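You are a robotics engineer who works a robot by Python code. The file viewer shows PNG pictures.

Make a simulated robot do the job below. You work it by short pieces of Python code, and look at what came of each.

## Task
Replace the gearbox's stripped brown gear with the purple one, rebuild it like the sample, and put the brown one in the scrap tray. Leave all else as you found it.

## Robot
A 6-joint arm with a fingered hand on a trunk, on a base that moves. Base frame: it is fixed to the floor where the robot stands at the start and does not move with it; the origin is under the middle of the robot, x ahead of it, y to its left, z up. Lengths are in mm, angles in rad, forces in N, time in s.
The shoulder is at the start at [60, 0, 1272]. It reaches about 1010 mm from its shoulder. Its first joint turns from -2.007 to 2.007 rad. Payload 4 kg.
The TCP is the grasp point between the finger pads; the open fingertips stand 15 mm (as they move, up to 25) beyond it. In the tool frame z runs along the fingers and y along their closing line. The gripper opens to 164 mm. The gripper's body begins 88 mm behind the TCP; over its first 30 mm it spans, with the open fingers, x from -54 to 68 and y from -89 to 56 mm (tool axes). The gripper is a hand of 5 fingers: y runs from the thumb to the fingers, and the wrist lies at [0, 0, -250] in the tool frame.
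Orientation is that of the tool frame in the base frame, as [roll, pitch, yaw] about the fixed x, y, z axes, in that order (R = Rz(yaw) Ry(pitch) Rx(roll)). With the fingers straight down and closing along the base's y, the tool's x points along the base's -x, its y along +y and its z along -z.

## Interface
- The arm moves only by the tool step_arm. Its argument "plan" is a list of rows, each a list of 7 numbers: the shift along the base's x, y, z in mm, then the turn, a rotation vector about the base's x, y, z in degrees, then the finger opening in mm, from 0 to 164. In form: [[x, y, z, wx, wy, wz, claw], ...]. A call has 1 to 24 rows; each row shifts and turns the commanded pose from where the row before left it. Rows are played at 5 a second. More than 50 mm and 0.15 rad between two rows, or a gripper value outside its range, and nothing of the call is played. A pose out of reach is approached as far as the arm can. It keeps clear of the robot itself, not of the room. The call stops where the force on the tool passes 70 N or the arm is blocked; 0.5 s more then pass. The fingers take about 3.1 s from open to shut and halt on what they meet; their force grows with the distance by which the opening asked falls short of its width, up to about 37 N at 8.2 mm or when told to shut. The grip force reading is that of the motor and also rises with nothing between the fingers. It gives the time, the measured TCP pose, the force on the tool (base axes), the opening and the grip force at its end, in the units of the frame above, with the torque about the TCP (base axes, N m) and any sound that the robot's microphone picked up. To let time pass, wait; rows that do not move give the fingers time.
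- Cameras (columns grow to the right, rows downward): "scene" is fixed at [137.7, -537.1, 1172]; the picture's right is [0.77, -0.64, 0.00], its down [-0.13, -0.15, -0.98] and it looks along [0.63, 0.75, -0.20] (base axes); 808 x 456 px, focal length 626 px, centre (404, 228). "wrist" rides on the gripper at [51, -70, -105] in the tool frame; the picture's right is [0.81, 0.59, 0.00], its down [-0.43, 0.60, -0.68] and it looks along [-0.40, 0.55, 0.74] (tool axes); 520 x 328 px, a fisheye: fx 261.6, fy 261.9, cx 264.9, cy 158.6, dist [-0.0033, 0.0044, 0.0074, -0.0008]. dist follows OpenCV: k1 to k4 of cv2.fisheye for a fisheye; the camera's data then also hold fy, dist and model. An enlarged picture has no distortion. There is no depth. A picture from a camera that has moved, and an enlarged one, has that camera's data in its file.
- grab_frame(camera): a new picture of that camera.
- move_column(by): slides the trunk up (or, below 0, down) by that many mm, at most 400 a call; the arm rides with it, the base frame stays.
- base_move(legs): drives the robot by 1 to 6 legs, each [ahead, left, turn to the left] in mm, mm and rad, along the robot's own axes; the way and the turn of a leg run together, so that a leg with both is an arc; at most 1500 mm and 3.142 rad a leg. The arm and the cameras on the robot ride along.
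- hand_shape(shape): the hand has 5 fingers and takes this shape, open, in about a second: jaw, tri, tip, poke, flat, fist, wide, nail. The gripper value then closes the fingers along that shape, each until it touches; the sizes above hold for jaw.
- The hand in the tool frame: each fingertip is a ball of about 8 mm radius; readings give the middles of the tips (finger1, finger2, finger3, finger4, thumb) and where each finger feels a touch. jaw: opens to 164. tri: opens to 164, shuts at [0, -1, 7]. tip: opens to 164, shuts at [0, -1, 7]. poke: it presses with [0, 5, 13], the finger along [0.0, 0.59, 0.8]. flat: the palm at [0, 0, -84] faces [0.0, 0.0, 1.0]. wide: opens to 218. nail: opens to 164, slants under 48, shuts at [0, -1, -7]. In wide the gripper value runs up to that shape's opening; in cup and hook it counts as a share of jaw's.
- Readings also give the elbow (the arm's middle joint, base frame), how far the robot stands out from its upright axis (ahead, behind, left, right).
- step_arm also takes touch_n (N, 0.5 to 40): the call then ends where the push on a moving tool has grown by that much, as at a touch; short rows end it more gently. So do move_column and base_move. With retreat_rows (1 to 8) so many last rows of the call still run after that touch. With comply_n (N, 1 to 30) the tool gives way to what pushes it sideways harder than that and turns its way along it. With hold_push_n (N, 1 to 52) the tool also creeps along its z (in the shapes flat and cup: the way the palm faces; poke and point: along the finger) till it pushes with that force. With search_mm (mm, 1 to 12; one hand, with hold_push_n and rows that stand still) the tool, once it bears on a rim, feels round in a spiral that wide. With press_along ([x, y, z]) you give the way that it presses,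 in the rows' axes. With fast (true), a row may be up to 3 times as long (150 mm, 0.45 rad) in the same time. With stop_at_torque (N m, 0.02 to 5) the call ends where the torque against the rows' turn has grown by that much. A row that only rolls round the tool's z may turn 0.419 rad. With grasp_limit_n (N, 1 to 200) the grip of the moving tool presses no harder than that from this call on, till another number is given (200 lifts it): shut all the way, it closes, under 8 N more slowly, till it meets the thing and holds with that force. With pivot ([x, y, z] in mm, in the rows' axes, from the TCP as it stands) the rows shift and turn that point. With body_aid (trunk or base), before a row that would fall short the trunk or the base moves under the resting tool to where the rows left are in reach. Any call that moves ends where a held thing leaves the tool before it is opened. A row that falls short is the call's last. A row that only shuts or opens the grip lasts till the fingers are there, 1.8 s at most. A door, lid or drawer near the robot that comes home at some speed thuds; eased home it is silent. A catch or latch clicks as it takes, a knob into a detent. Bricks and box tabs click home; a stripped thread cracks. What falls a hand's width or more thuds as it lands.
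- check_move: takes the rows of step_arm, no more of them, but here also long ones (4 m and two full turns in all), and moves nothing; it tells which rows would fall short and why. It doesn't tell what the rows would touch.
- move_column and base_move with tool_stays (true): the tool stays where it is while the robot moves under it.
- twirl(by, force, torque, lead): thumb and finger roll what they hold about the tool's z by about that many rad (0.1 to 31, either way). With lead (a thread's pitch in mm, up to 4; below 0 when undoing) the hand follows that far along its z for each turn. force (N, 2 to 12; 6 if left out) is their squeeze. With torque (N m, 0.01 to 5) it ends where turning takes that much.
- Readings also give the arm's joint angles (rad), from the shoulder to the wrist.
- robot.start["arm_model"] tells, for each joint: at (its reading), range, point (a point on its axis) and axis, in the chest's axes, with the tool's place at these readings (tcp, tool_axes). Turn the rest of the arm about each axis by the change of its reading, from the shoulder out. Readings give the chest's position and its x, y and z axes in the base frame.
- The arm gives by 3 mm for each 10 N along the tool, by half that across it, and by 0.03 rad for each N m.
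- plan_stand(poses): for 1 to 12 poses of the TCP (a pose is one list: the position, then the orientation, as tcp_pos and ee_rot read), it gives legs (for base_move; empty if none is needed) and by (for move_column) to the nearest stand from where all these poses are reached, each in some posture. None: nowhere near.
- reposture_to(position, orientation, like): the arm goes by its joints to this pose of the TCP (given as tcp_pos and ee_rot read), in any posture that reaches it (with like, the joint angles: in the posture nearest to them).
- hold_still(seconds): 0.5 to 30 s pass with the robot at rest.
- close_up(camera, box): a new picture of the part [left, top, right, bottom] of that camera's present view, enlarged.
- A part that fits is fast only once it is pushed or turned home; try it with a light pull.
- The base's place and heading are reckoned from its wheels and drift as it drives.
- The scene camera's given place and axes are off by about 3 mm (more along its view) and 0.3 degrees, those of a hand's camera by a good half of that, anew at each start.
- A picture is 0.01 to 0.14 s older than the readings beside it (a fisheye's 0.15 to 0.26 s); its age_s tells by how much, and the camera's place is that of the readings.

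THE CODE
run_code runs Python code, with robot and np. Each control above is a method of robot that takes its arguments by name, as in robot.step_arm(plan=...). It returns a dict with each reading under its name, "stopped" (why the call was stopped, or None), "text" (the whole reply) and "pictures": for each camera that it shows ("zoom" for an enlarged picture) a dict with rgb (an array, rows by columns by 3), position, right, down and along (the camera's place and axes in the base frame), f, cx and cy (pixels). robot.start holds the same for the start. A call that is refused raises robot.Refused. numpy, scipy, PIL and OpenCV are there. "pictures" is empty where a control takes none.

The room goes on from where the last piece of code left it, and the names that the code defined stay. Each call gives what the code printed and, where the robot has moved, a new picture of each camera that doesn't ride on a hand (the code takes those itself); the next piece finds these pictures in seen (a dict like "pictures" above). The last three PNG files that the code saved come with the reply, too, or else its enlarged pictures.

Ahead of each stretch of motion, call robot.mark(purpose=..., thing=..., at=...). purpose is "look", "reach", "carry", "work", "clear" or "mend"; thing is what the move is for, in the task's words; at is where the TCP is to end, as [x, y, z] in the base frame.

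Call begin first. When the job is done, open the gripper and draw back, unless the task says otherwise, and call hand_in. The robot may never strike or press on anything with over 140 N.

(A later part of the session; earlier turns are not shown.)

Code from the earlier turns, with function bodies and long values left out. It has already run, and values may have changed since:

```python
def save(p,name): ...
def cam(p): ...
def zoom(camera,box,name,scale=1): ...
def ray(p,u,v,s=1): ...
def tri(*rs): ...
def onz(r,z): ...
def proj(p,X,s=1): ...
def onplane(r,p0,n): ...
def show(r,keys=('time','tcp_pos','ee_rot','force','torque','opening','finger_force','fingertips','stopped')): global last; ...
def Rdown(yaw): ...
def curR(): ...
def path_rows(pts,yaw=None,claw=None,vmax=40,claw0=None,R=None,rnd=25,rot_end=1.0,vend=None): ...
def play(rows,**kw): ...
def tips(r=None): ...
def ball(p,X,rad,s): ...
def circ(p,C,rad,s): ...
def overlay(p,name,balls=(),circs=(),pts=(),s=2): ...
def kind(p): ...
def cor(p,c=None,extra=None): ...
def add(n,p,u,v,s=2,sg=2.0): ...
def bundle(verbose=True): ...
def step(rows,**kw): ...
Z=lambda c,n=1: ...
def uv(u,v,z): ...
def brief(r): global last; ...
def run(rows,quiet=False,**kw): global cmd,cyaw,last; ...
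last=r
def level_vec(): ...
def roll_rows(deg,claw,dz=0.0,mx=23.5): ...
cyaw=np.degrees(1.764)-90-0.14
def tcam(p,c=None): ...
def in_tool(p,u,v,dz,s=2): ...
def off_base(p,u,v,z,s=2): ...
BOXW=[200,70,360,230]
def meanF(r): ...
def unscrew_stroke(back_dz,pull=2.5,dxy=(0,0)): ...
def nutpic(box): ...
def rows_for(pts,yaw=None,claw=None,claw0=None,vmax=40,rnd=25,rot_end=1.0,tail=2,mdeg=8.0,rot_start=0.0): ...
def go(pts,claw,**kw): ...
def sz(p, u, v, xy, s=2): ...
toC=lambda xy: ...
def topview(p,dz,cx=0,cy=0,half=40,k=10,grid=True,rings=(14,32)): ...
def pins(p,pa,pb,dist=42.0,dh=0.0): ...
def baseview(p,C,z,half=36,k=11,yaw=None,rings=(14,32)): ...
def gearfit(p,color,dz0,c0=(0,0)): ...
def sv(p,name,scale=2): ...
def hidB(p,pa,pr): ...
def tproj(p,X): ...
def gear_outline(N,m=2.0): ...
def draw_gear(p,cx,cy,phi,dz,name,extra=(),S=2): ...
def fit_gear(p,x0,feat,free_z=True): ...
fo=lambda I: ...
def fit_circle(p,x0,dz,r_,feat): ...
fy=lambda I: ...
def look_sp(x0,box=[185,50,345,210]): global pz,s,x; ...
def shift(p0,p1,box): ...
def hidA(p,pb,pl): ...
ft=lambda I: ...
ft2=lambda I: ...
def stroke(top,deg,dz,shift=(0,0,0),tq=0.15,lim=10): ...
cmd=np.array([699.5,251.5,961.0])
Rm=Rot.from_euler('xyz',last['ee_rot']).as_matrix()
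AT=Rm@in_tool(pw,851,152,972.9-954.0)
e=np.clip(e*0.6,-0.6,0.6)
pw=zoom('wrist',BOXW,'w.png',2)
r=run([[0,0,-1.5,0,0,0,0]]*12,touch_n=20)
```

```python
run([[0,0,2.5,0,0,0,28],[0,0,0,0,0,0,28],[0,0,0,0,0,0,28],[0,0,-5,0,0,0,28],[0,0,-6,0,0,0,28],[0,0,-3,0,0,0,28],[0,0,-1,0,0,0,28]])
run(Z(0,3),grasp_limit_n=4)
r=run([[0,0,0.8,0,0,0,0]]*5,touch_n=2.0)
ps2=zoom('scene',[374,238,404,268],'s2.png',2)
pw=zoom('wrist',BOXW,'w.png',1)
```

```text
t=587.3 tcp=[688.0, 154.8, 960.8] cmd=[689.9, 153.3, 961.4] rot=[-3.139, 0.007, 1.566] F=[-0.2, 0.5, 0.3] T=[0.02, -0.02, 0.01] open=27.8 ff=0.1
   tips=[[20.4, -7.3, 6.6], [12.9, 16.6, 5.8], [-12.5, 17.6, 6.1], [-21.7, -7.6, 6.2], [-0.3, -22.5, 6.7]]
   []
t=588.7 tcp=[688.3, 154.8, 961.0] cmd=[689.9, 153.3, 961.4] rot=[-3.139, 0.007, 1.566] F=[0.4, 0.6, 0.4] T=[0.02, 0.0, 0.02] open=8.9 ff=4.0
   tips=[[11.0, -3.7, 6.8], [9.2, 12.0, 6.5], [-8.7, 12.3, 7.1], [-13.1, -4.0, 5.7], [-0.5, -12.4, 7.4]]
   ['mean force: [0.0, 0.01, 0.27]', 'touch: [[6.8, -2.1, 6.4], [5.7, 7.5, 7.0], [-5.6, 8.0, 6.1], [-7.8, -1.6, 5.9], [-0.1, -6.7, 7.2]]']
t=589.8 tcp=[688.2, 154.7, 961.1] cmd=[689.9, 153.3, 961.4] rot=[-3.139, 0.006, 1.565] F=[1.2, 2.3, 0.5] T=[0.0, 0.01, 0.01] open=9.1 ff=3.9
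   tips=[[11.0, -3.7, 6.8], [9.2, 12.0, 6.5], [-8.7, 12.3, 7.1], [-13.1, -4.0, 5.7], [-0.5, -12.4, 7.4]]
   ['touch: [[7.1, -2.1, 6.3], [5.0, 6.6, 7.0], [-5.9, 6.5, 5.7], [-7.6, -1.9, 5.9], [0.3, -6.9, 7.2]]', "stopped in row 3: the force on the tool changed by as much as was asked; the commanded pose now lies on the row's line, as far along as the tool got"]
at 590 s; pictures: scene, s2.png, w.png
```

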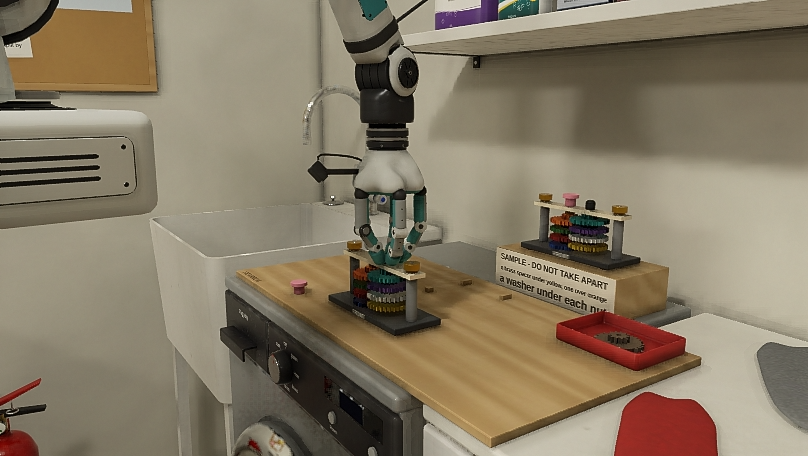

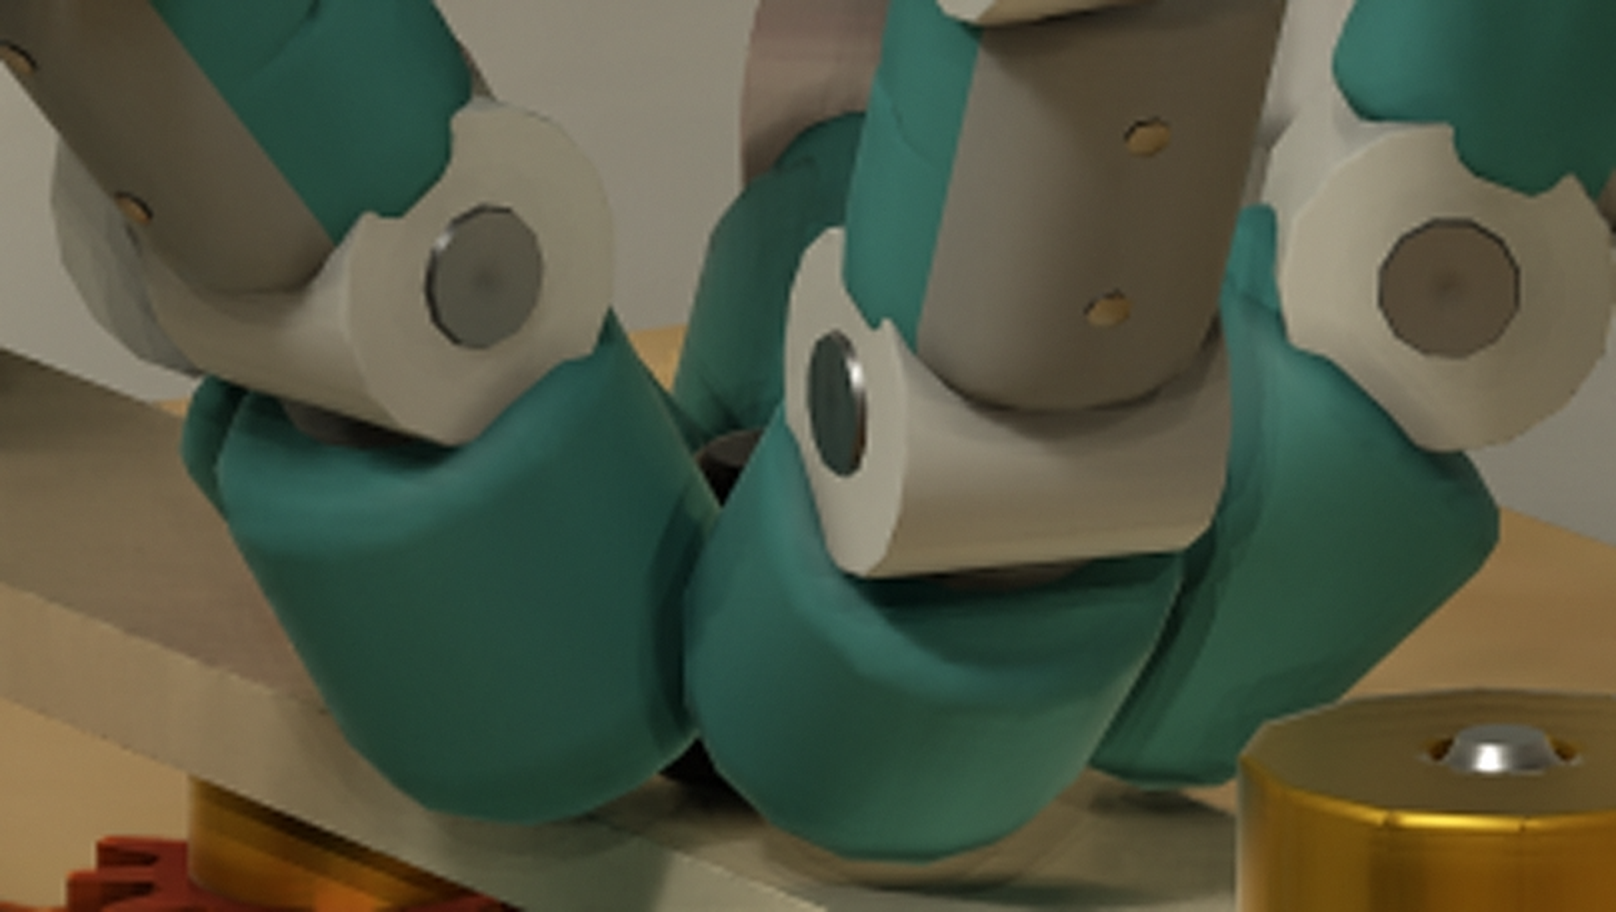

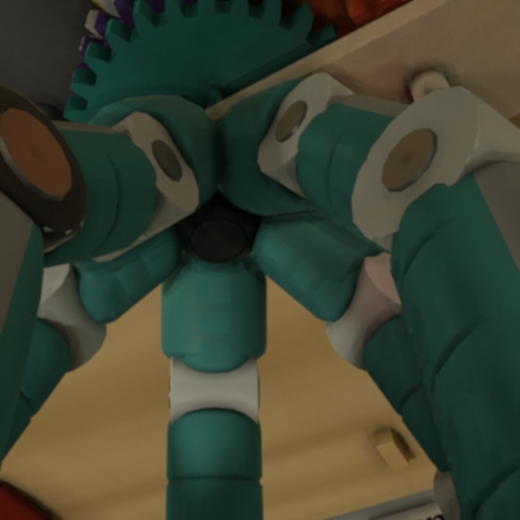

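```python
robot.mark(purpose='clear',thing='black cap',at=[689.9,153.3,985.0])
run(Z(28,2),quiet=True,grasp_limit_n=10)
robot.mark(purpose='reach',thing='pink knob',at=[649.5,342.5,886.0])
run([[0,0,6,0,0,0,28],[0,0,14,0,0,0,28]],quiet=True) if False else None
rows=rows_for([[689.9,153.3,985],[680,200,995],[655,310,985],[649.5,342.5,940],[649.5,342.5,908]],claw=44,yaw=-23.6,tail=3)
rows=np.array(rows,float); zz=cmd[2]+np.cumsum(rows[:,2]); 
k=int(np.argmax(zz>981)); rows[:k+1,6]=28; rows[k+1:,6]=44
print(rows.round(1))
r=run(rows.tolist())
pw=zoom('wrist',BOXW,'w.png',2)
pc=zoom('scene',[275,265,325,298],'c.png',1)
ps2=zoom('scene',[374,238,404,268],'s2.png',1)
```

```text
t=591.4 tcp=[688.1, 154.4, 961.3] cmd=[689.9, 153.3, 961.4] rot=[-3.139, 0.008, 1.564] F=[0.3, -0.3, -0.9] T=[0.03, -0.03, 0.03] open=27.1 ff=0.0
   tips=[[21.3, -7.3, 6.7], [12.3, 18.1, 6.2], [-13.2, 18.3, 7.1], [-20.6, -7.1, 6.9], [-0.4, -22.3, 6.4]]
   ['mean force: [0.2, 0.37, -0.02]']
[[ -0.    0.    8.7   0.    0.   -0.8  28. ]
 [ -3.3  15.4  17.7   0.    0.   -2.3  28. ]
 [ -8.   37.2   5.6   0.    0.   -3.4  44. ]
 [ -8.6  38.1  -2.4   0.    0.   -3.5  44. ]
 [ -8.6  38.   -3.5   0.    0.   -3.5  44. ]
 [ -7.5  34.9 -13.9   0.    0.   -3.5  44. ]
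 [ -3.7  21.6 -31.5   0.    0.   -3.4  44. ]
 [ -0.7   4.1 -25.5   0.    0.   -2.3  44. ]
 [  0.    0.   -8.7   0.    0.   -0.8  44. ]
 [  0.    0.    0.    0.    0.    0.   44. ]
 [  0.    0.    0.    0.    0.    0.   44. ]
 [  0.    0.    0.    0.    0.    0.   44. ]]
t=593.9 tcp=[649.2, 340.1, 907.3] cmd=[649.5, 342.5, 908.0] rot=[3.141, 0.004, 1.16] F=[-0.6, 0.1, 0.0] T=[0.02, -0.02, -0.04] open=41.9 ff=0.0
   tips=[[29.0, -8.7, 6.9], [17.3, 24.5, 6.9], [-17.8, 24.0, 6.8], [-28.3, -9.2, 7.6], [-0.2, -30.3, 6.6]]
   ['mean force: [-0.2, -0.15, -0.13]']
at 594 s; pictures: scene, w.png, c.png, s2.png
```

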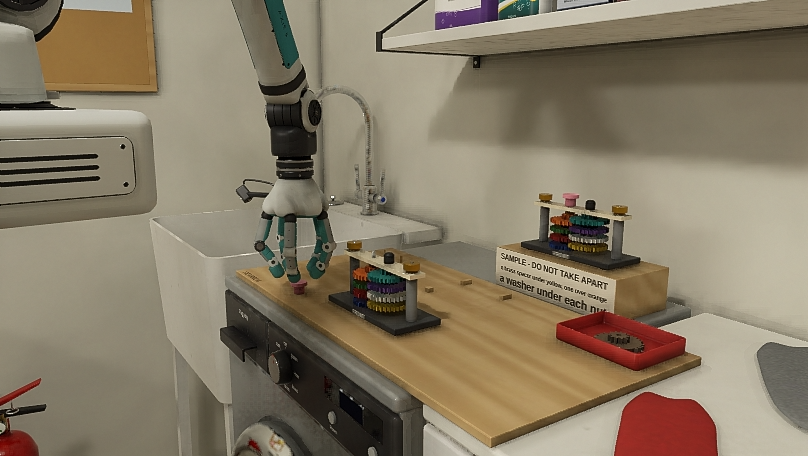

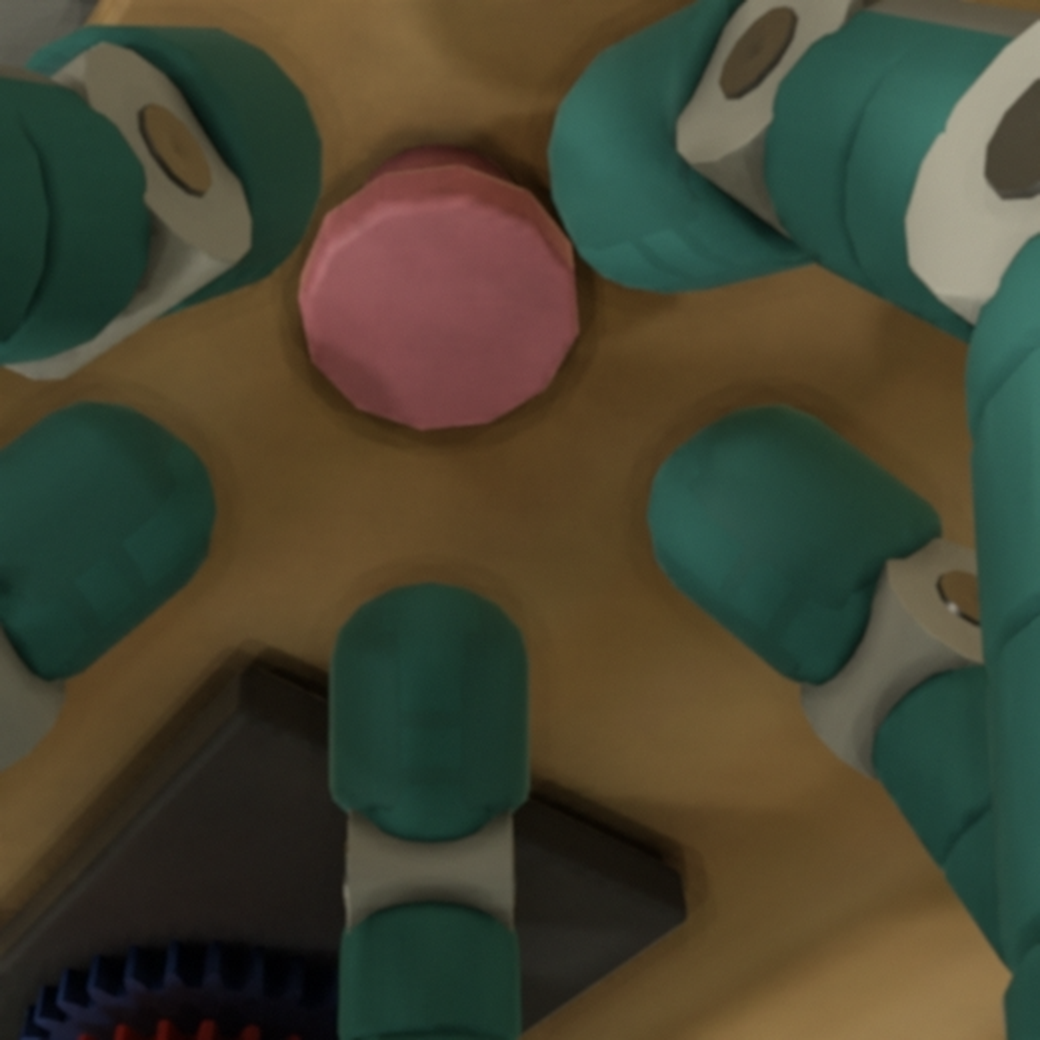

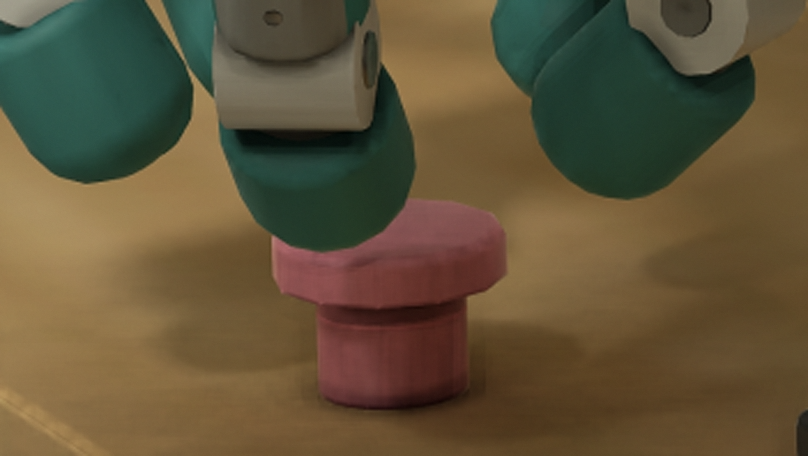

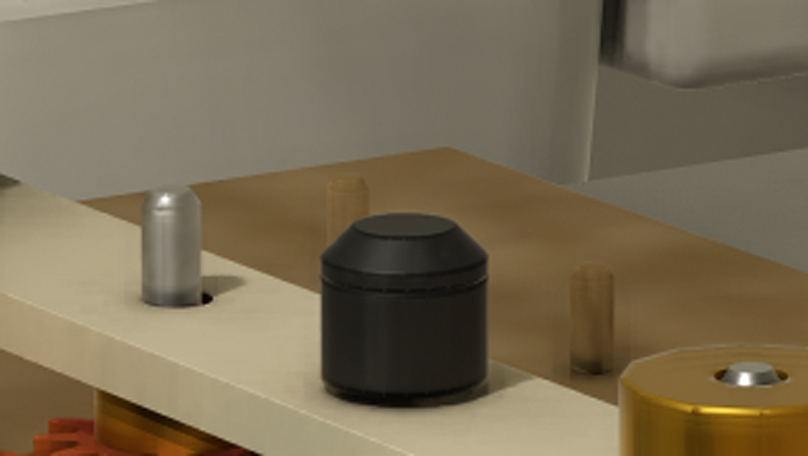

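```python
T=np.array(last['tcp_pos'])
Pk=np.array([in_tool(pw,u,v,25.2) for u,v in [(303,318),(579,318),(441,194),(441,429)]]); print(Pk.round(2))
off=(Rdown(cyaw)@Pk.mean(0))[:2]; print(off, sz(pc,390,231,T[:2],1), sz(pc,393,388,T[:2],1))
tgt=np.array([cmd[0]+off[0],cmd[1]+off[1],886.0]); d=tgt-cmd
r=run([[d[0]*0.6,d[1]*0.6,-4,0,0,0,44],[d[0]*0.4,d[1]*0.4,-8,0,0,0,44],[0,0,-7,0,0,0,44],[0,0,d[2]+19,0,0,0,44]]+Z(44,3))
pw=zoom('wrist',BOXW,'w.png',2)
pc=zoom('scene',[275,265,325,298],'c.png',1)
```

```text
[[-10.12  -7.81  25.2 ]
 [ 11.84   8.13  25.2 ]
 [  8.67 -10.86  25.2 ]
 [ -7.02  11.27  25.2 ]]
[0.50359031 0.69801328] (np.float64(881.2), -0.4) (np.float64(861.7), -0.6)
t=595.4 tcp=[648.4, 343.0, 886.4] cmd=[650.0, 343.2, 886.0] rot=[3.141, 0.004, 1.16] F=[0.5, 0.0, 0.8] T=[0.01, -0.03, -0.01] open=41.9 ff=0.1
   tips=[[29.0, -8.7, 6.9], [17.3, 24.5, 6.9], [-17.8, 24.0, 6.8], [-28.3, -9.2, 7.6], [-0.2, -30.3, 6.6]]
   ['mean force: [0.24, -0.04, 0.37]']
at 595 s; pictures: scene, w.png, c.png
```

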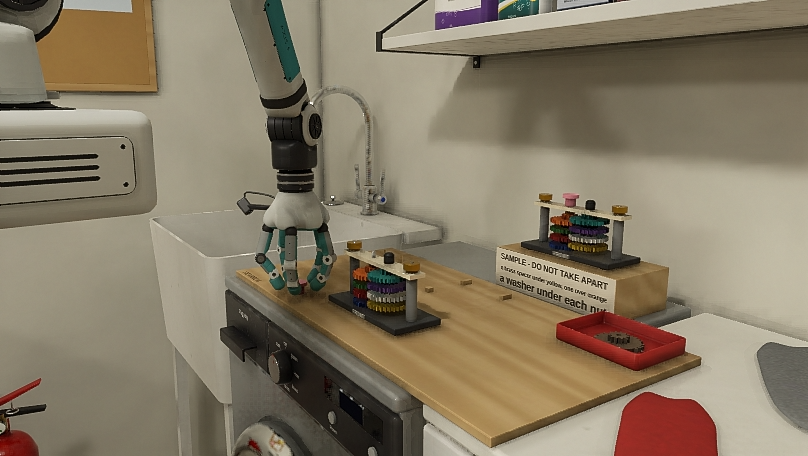

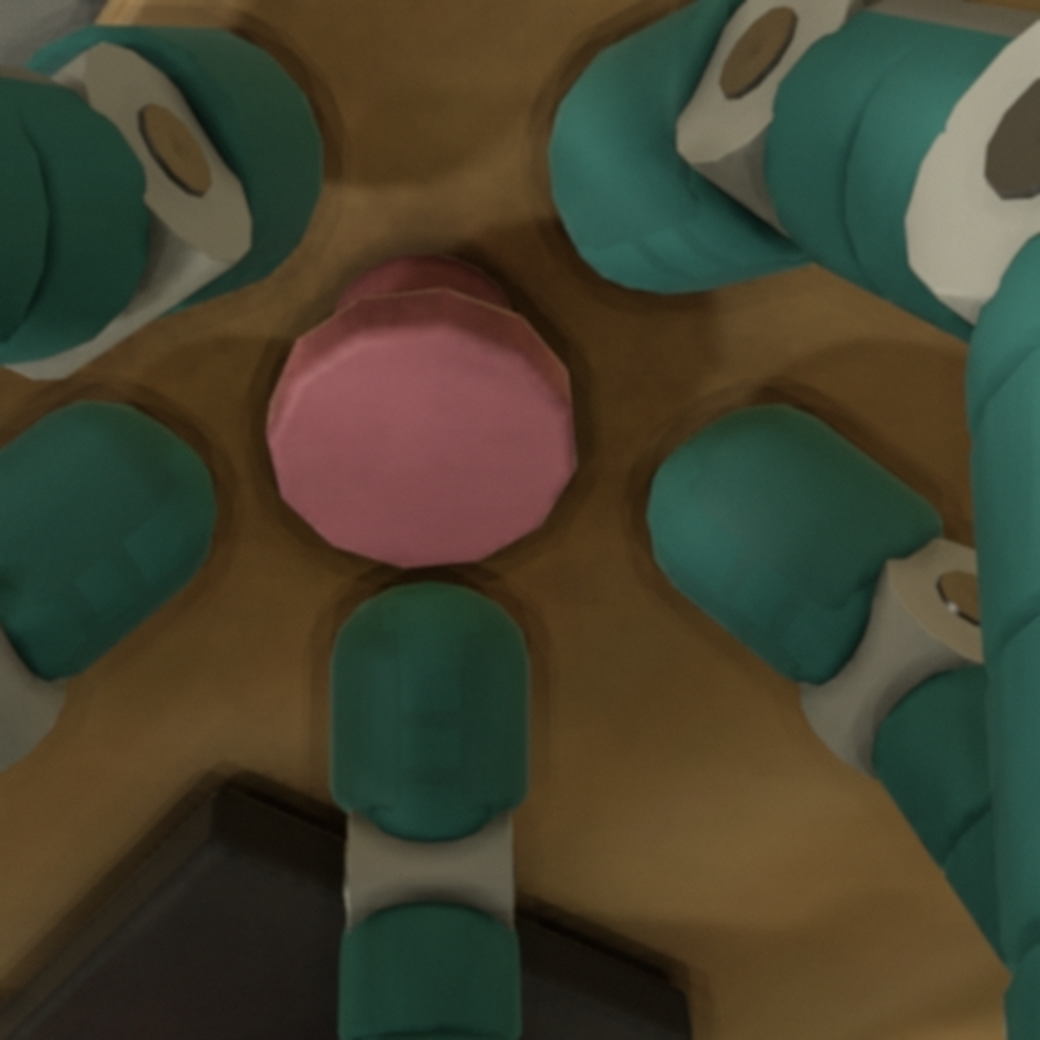

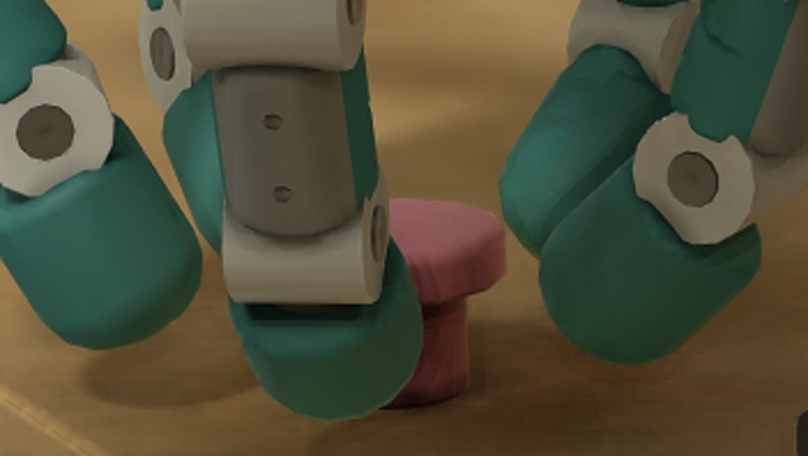

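```python
print(in_tool(pw,423,447,5.0))
r=run([[-0.7,-0.4,-0.8,0,0,0,36]]+Z(0,3),grasp_limit_n=12)
pw=zoom('wrist',BOXW,'w.png',2)
pc=zoom('scene',[275,265,325,298],'c.png',1)
```

```text
[-0.85141743 -0.64848633  5.        ]
t=597.3 tcp=[649.4, 341.1, 886.5] cmd=[649.3, 342.8, 885.2] rot=[3.141, 0.004, 1.16] F=[-0.4, -0.3, 0.6] T=[0.01, 0.0, 0.03] open=24.1 ff=8.9
   tips=[[18.9, -6.4, 6.4], [11.5, 15.7, 5.6], [-10.7, 15.3, 5.5], [-17.8, -6.0, 6.7], [-0.2, -18.9, 6.5]]
   ['mean force: [-0.19, 0.19, 0.42]', 'touch: [[14.1, -3.8, 6.2], [7.9, 12.2, 5.9], [-7.5, 11.3, 6.8], [-11.8, -5.1, 6.4], [0.3, -13.6, 5.8]]']
at 597 s; pictures: scene, w.png, c.png
```

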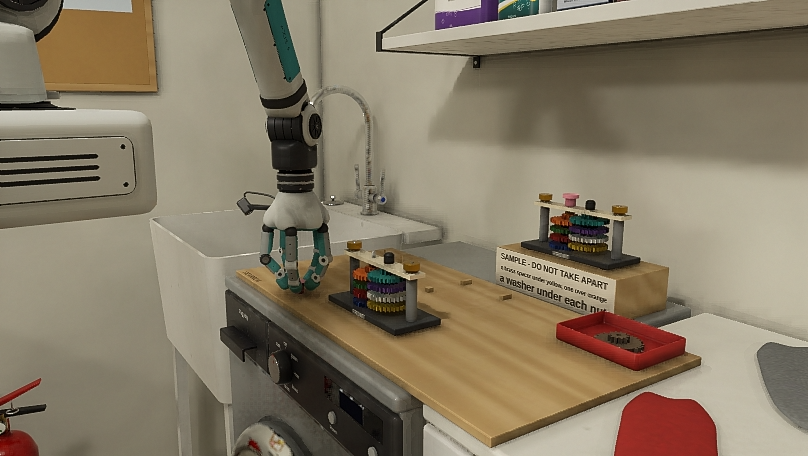

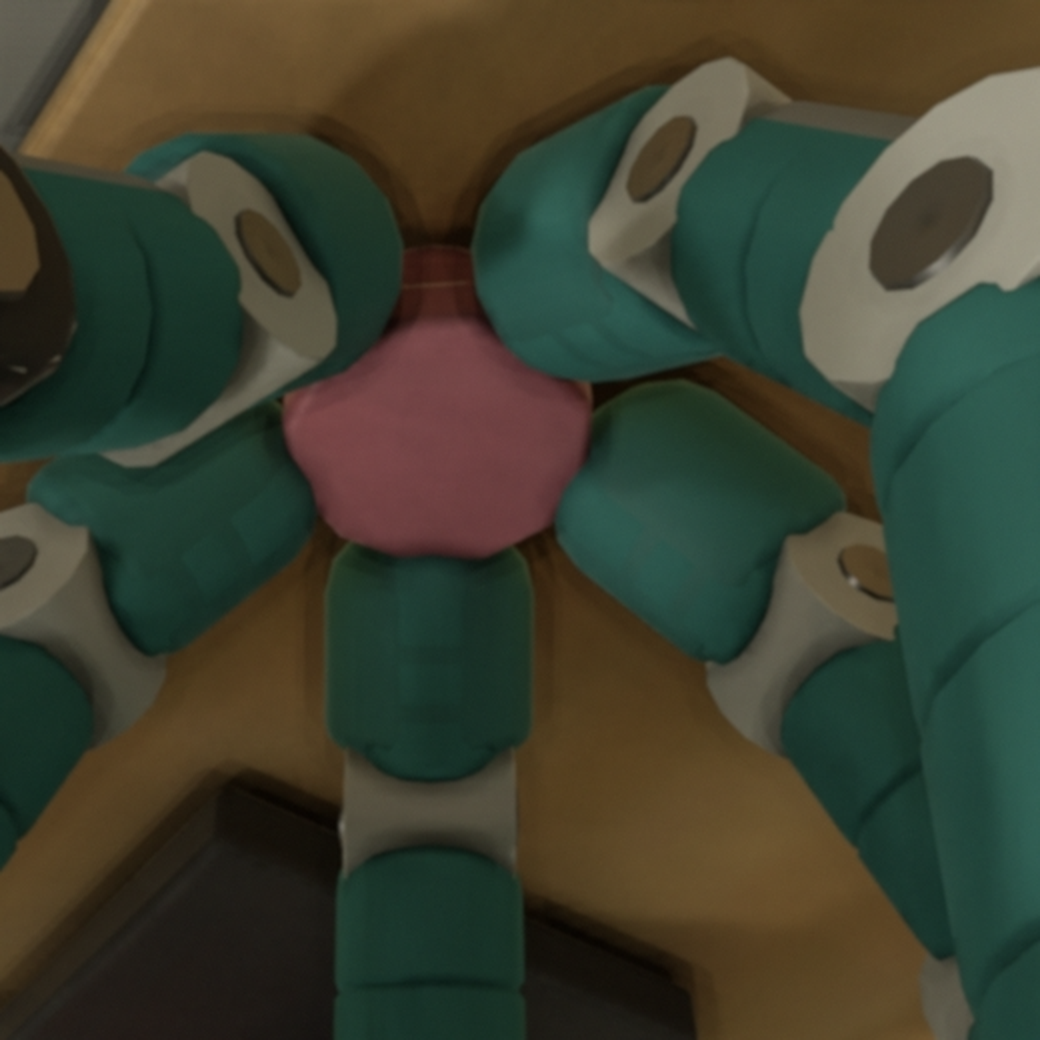

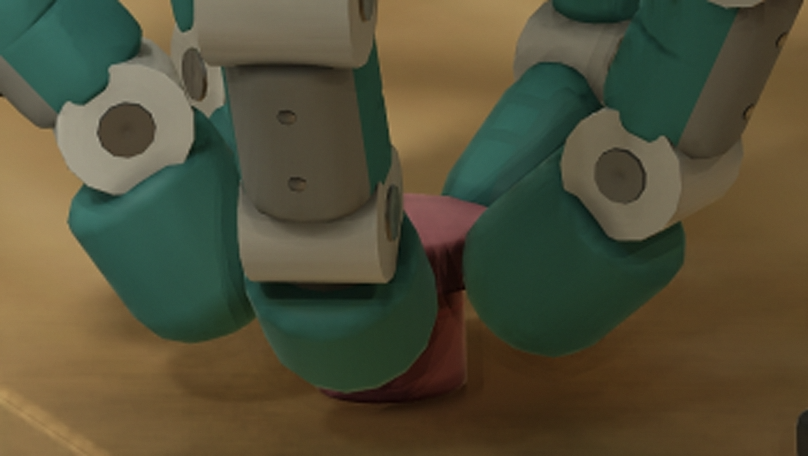

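```python
robot.mark(purpose='carry',thing='pink knob',at=[694.3,195.2,968.0])
c=cmd.copy()
r=go([[c[0],c[1],905],[c[0]+2,c[1]-10,985],[670,270,1010],[691,205,1005],[694.3,195.2,998],[694.3,195.2,989]],0,tail=4)
T=np.array(last['tcp_pos'])
pw=zoom('wrist',BOXW,'w.png',2)
ps2=zoom('scene',[360,228,390,263],'s2.png',2)
```

```text
t=600.0 tcp=[693.0, 195.2, 989.7] cmd=[694.3, 195.2, 989.0] rot=[3.141, 0.004, 1.16] F=[0.7, 0.2, -0.2] T=[-0.01, 0.0, -0.02] open=24.0 ff=8.0
   tips=[[18.9, -6.4, 6.4], [11.5, 15.7, 5.6], [-10.7, 15.3, 5.5], [-17.8, -6.0, 6.7], [-0.2, -18.9, 6.5]]
   ['mean force: [-0.17, -0.24, 0.28]', 'touch: [[14.0, -3.6, 6.4], [8.5, 12.1, 5.7], [-8.3, 10.7, 6.1], [-12.2, -3.8, 5.7], [0.4, -13.7, 6.3]]']
at 600 s; pictures: scene, w.png, s2.png
```

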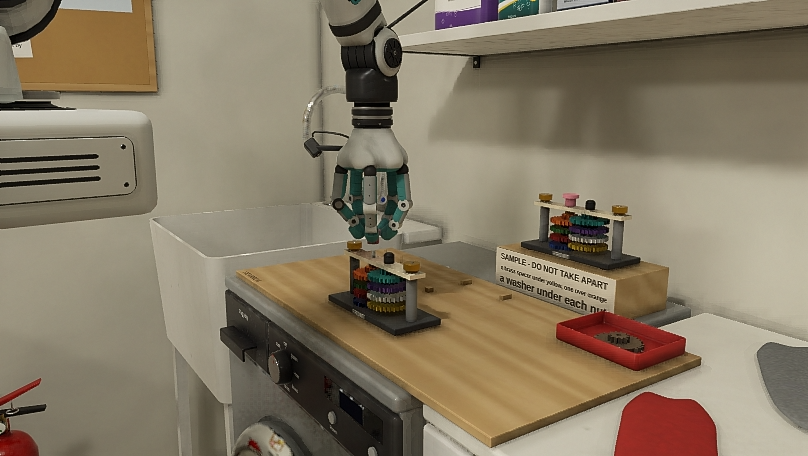

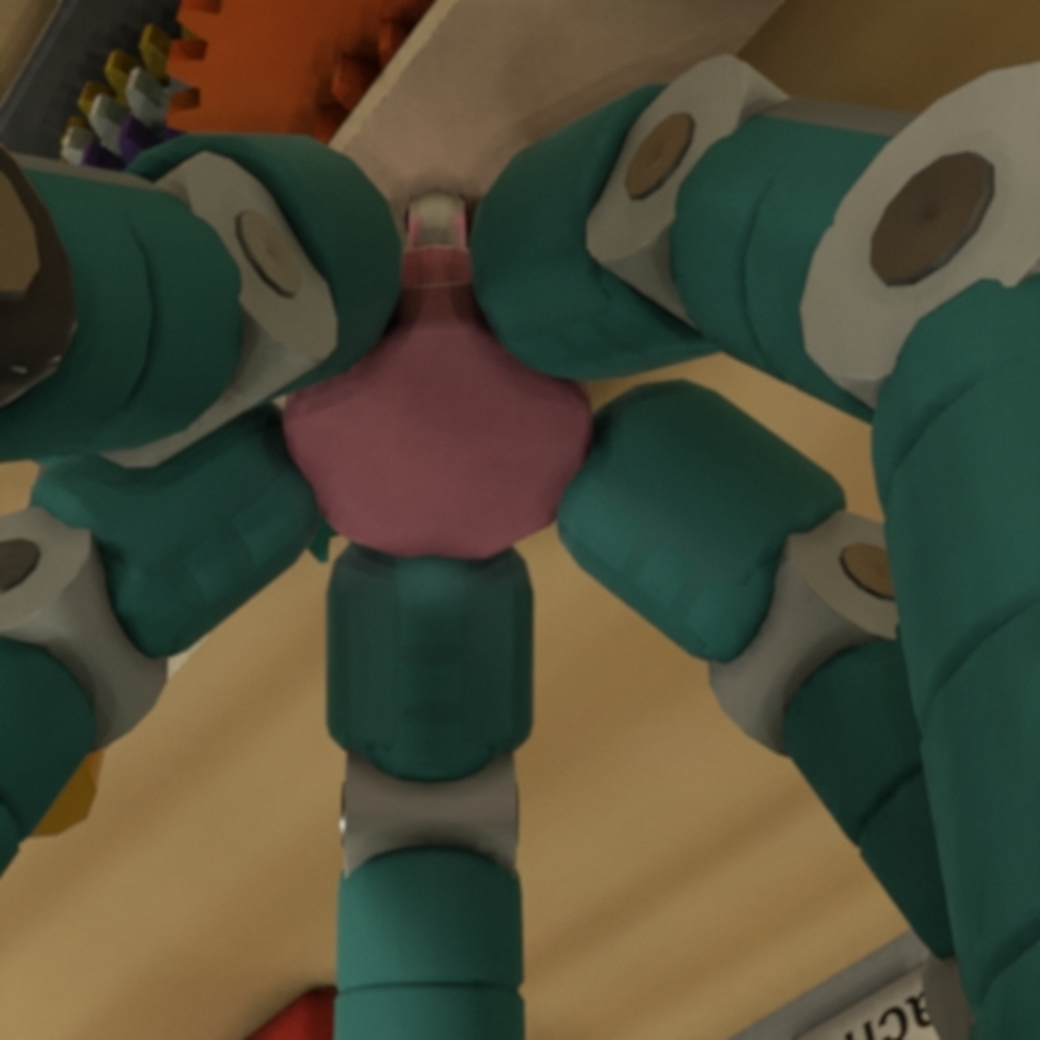

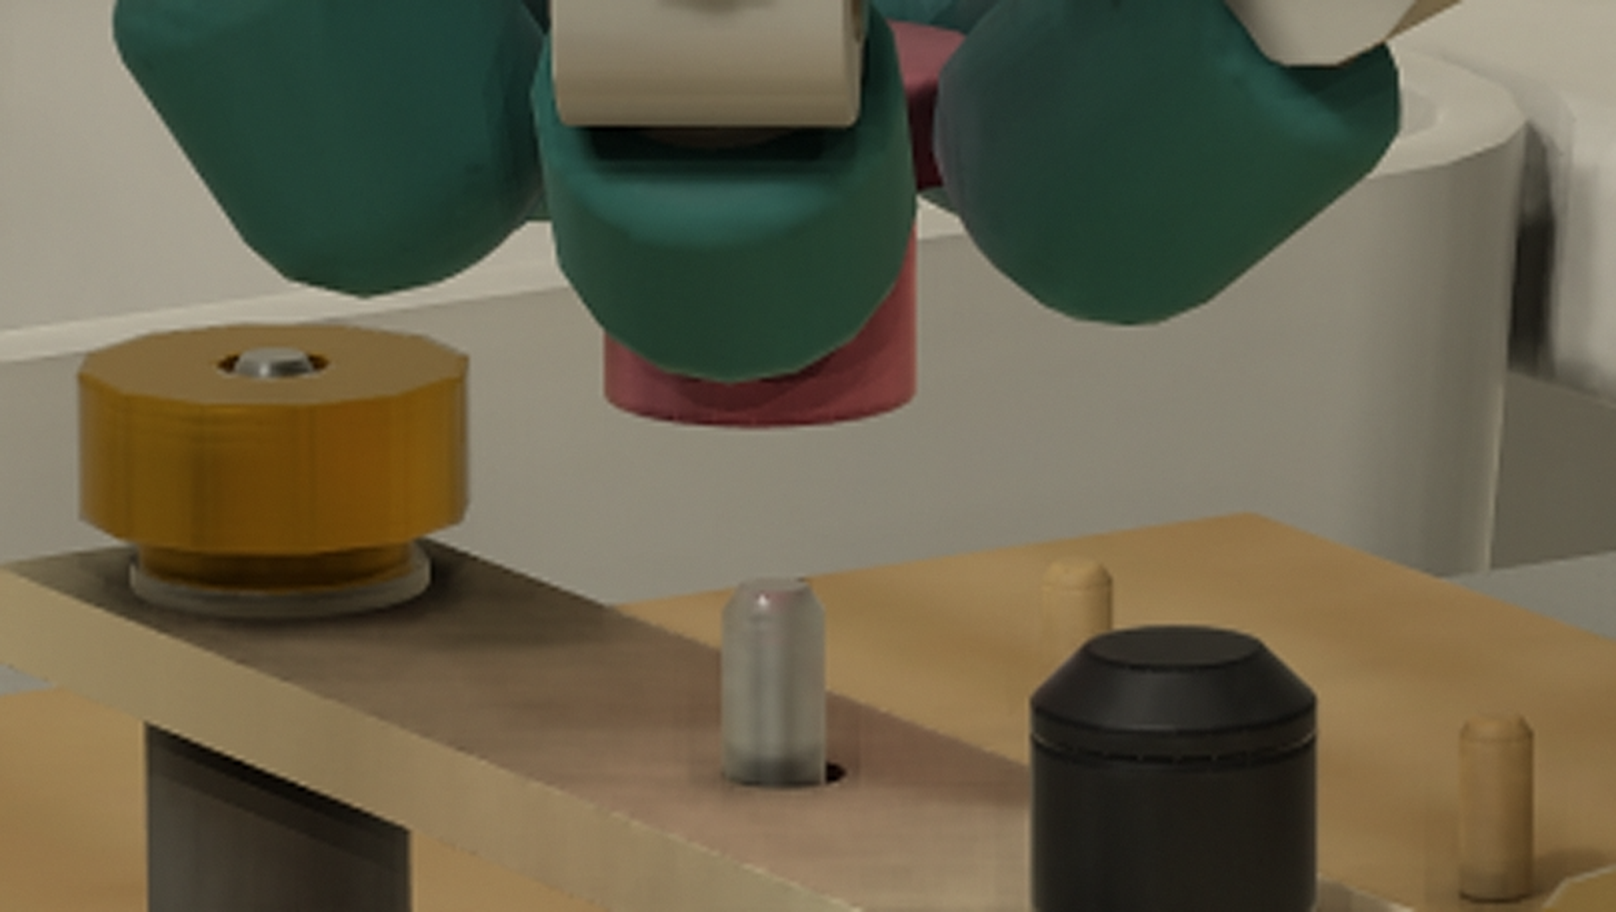

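```python
r=run([[0.2,-0.6,-3,0,0,0,0],[0.1,-0.2,-4,0,0,0,0],[0,0,-2,0,0,0,0]]+Z(0,3))
pw=zoom('wrist',BOXW,'w.png',2)
ps2=zoom('scene',[360,228,390,263],'s2.png',2)
```

```text
t=601.3 tcp=[692.5, 193.6, 980.2] cmd=[694.6, 194.4, 980.0] rot=[3.141, 0.004, 1.16] F=[-0.4, 0.7, -0.5] T=[-0.01, -0.02, 0.01] open=24.0 ff=8.2
   tips=[[18.9, -6.4, 6.4], [11.5, 15.7, 5.6], [-10.7, 15.3, 5.5], [-17.8, -6.0, 6.7], [-0.2, -18.9, 6.5]]
   ['mean force: [0.33, -0.15, -0.43]', 'touch: [[13.8, -4.1, 5.4], [7.8, 12.6, 6.7], [-7.4, 10.4, 6.6], [-12.2, -4.2, 6.1], [0.3, -14.1, 6.2]]']
at 601 s; pictures: scene, w.png, s2.png
```

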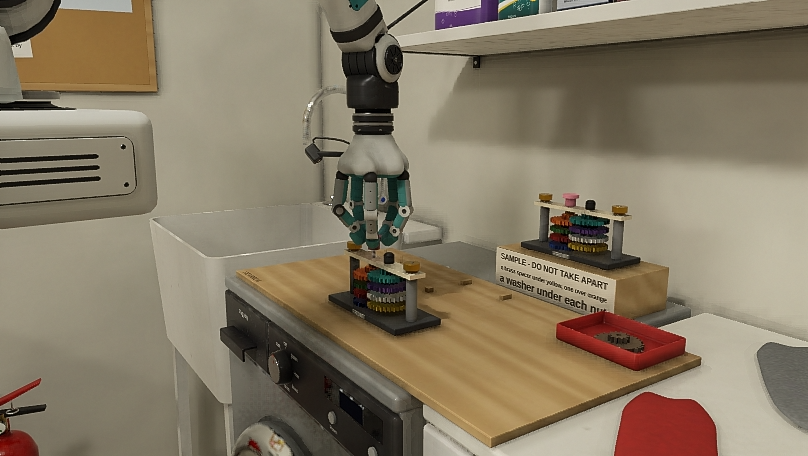

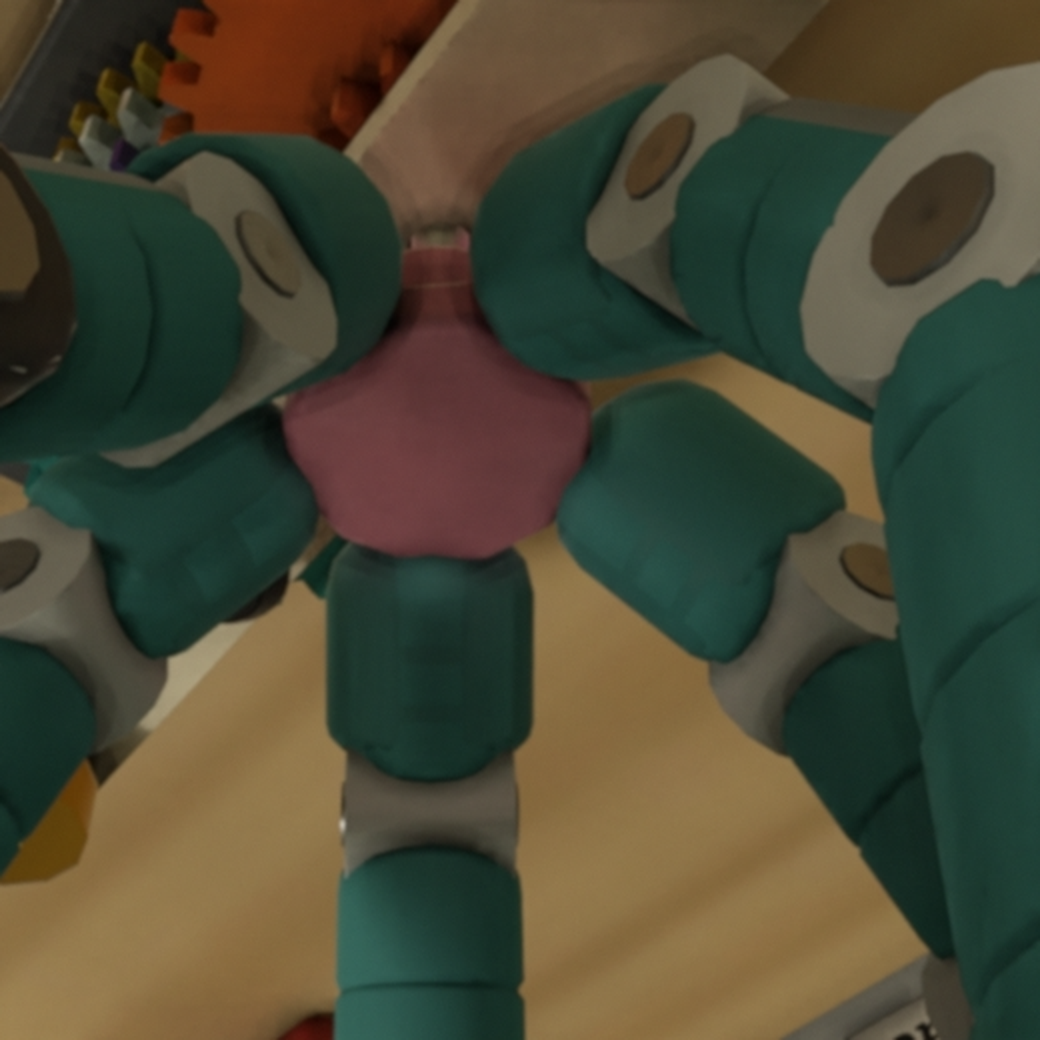

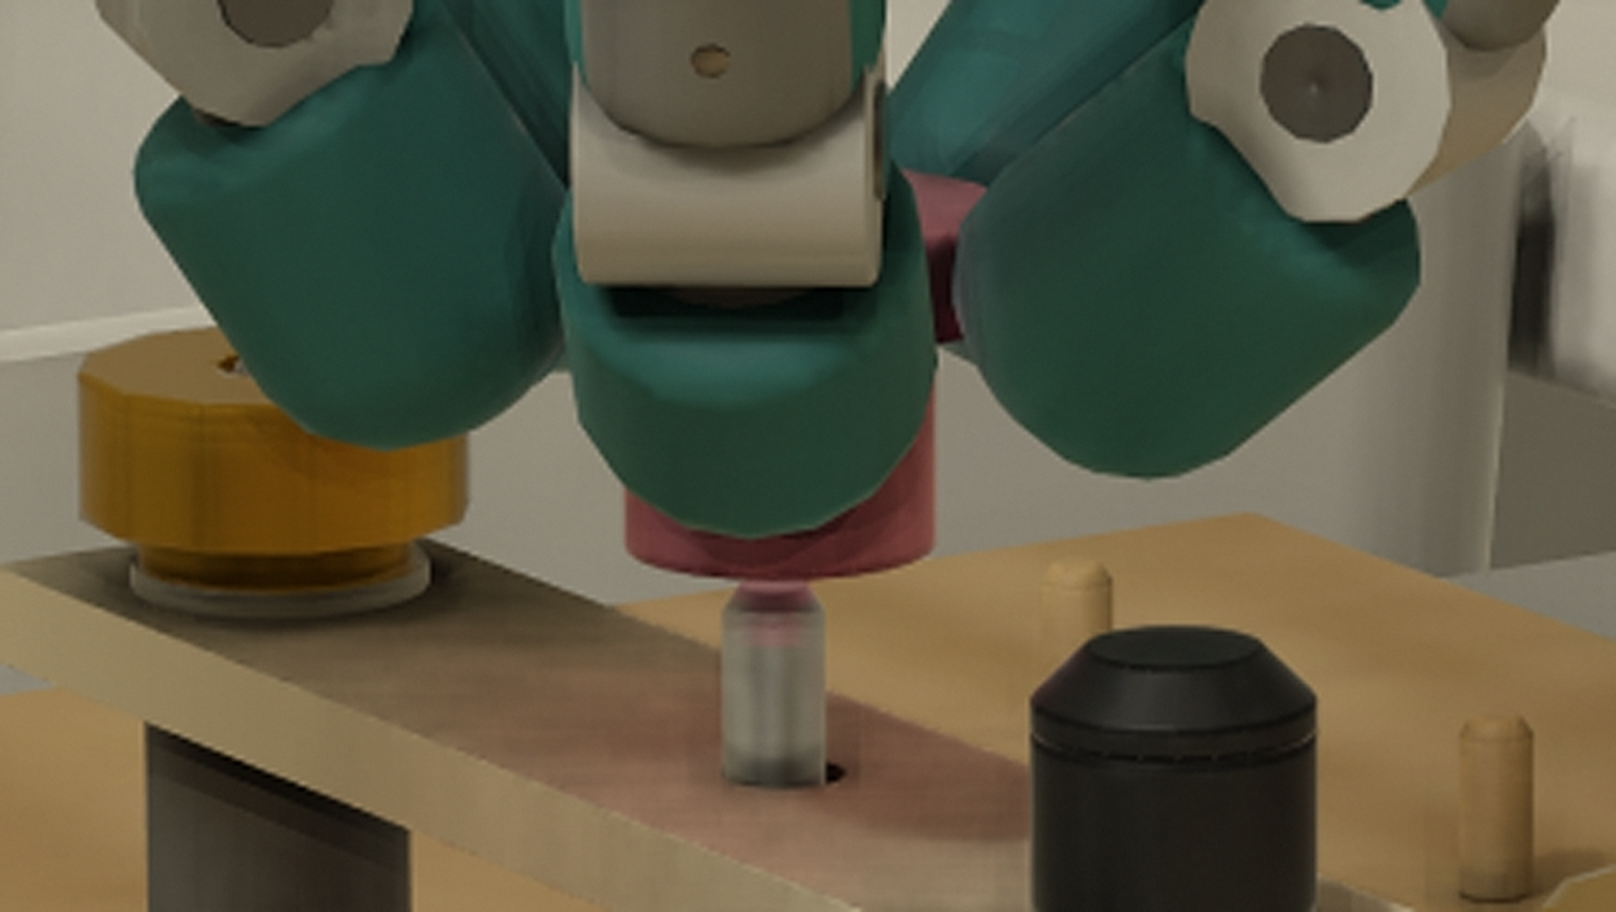

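```python
r=run([[-0.15,0.3,-1.5,0,0,0,0]]+[[0,0,-1.5,0,0,0,0]]*8+Z(0,1),touch_n=4,grasp_limit_n=22)
pw=zoom('wrist',BOXW,'w.png',1)
ps2=zoom('scene',[360,228,390,263],'s2.png',2)
```

```text
t=603.8 tcp=[694.2, 193.6, 969.6] cmd=[694.4, 194.7, 966.5] rot=[-3.141, 0.004, 1.16] F=[-1.7, -0.9, 1.9] T=[-0.01, 0.02, 0.03] open=24.7 ff=21.8
   tips=[[17.7, -6.0, 4.2], [11.4, 16.3, 6.7], [-10.7, 15.3, 5.5], [-17.5, -6.5, 5.7], [-0.1, -17.7, 6.4]]
   ['touch: [[13.4, -3.9, 4.9], [8.5, 12.2, 6.0], [-8.6, 11.4, 6.0], [-12.1, -4.7, 6.1], [0.3, -12.7, 5.8]]']
at 604 s; pictures: scene, w.png, s2.png
```

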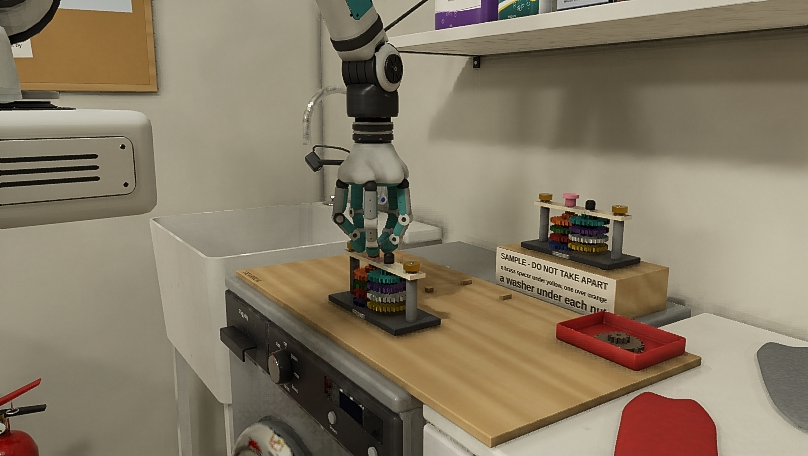

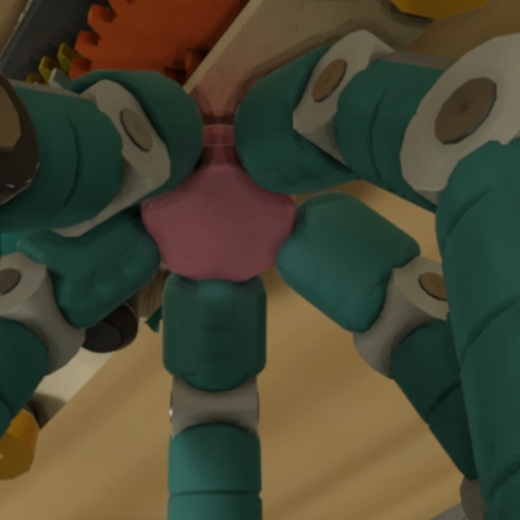

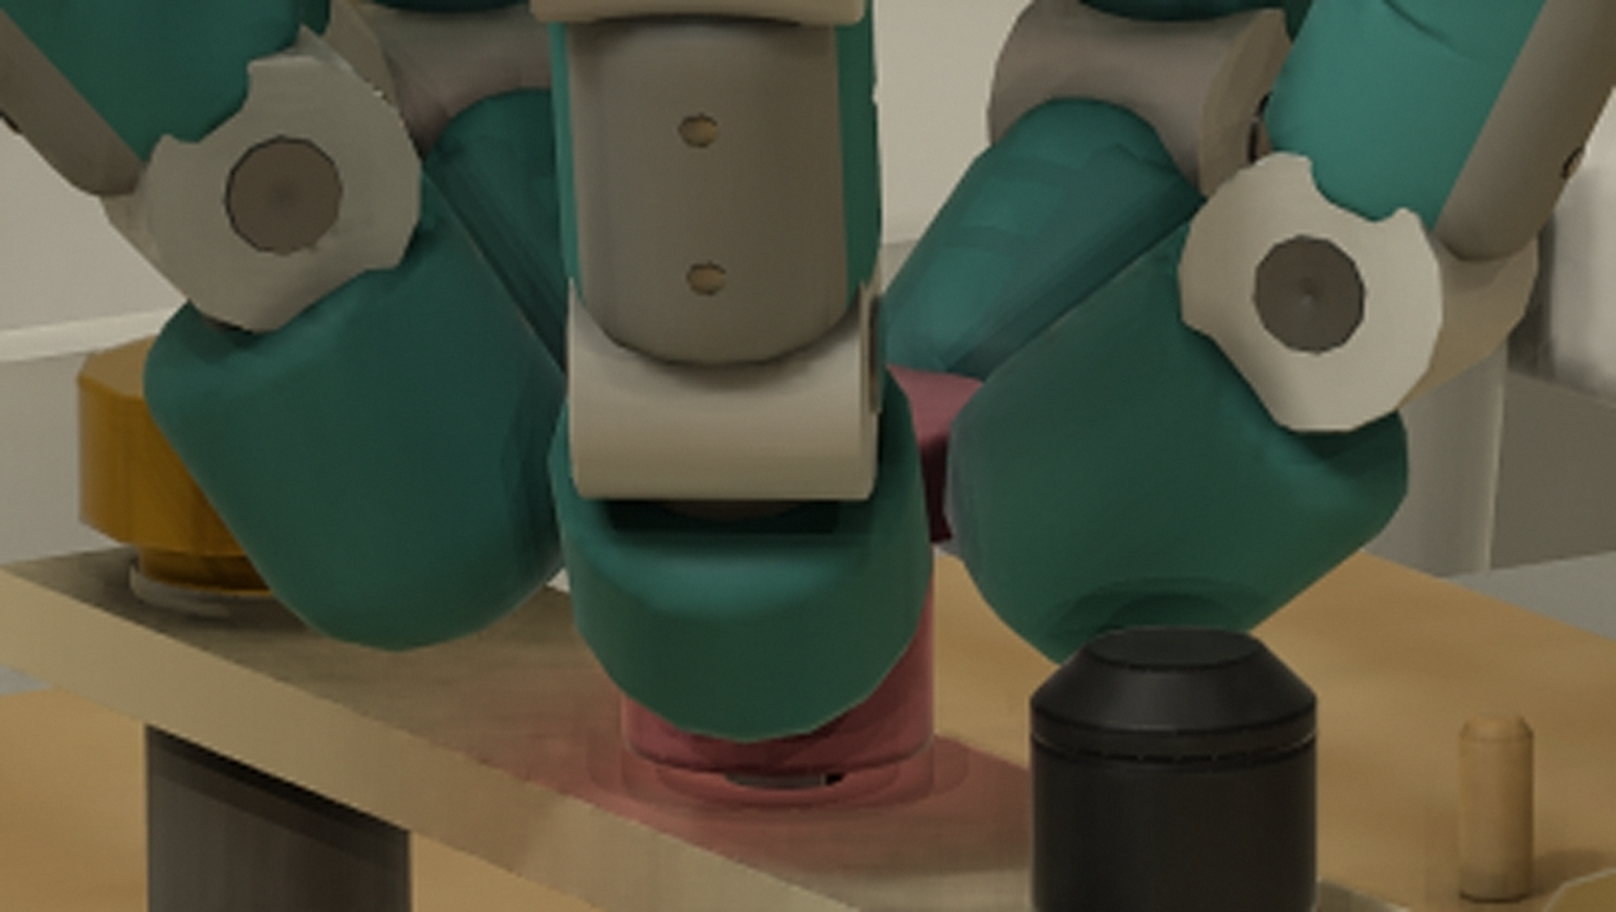

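```python
robot.mark(purpose='work',thing='pink knob',at=[694.2,194.5,966.0])
r=run([[-0.3,-0.2,-1.2,0,0,0,0]]+[[0,0,-1.2,0,0,0,0]]*7,touch_n=16)
pw=zoom('wrist',BOXW,'w.png',1)
ps2=zoom('scene',[360,228,390,263],'s2.png',2)
```

```text
t=606.0 tcp=[693.3, 193.9, 967.3] cmd=[694.4, 194.7, 966.5] rot=[-3.14, 0.006, 1.162] F=[-3.3, 0.7, 2.6] T=[0.0, 0.05, 0.03] open=24.9 ff=21.8
   tips=[[17.7, -6.0, 4.2], [11.1, 15.1, 4.9], [-10.7, 15.3, 5.5], [-17.5, -6.5, 5.7], [-0.1, -17.7, 6.4]]
   ['touch: [[14.1, -3.8, 4.5], [8.2, 12.2, 6.0], [-8.0, 10.8, 6.2], [-13.6, -4.3, 5.4], [-0.7, -13.9, 5.2]]', 'heard: snap', "stopped in row 8: the force on the tool changed by as much as was asked; the commanded pose now lies on the row's line, as far along as the tool got"]
at 606 s; pictures: scene, w.png, s2.png
```

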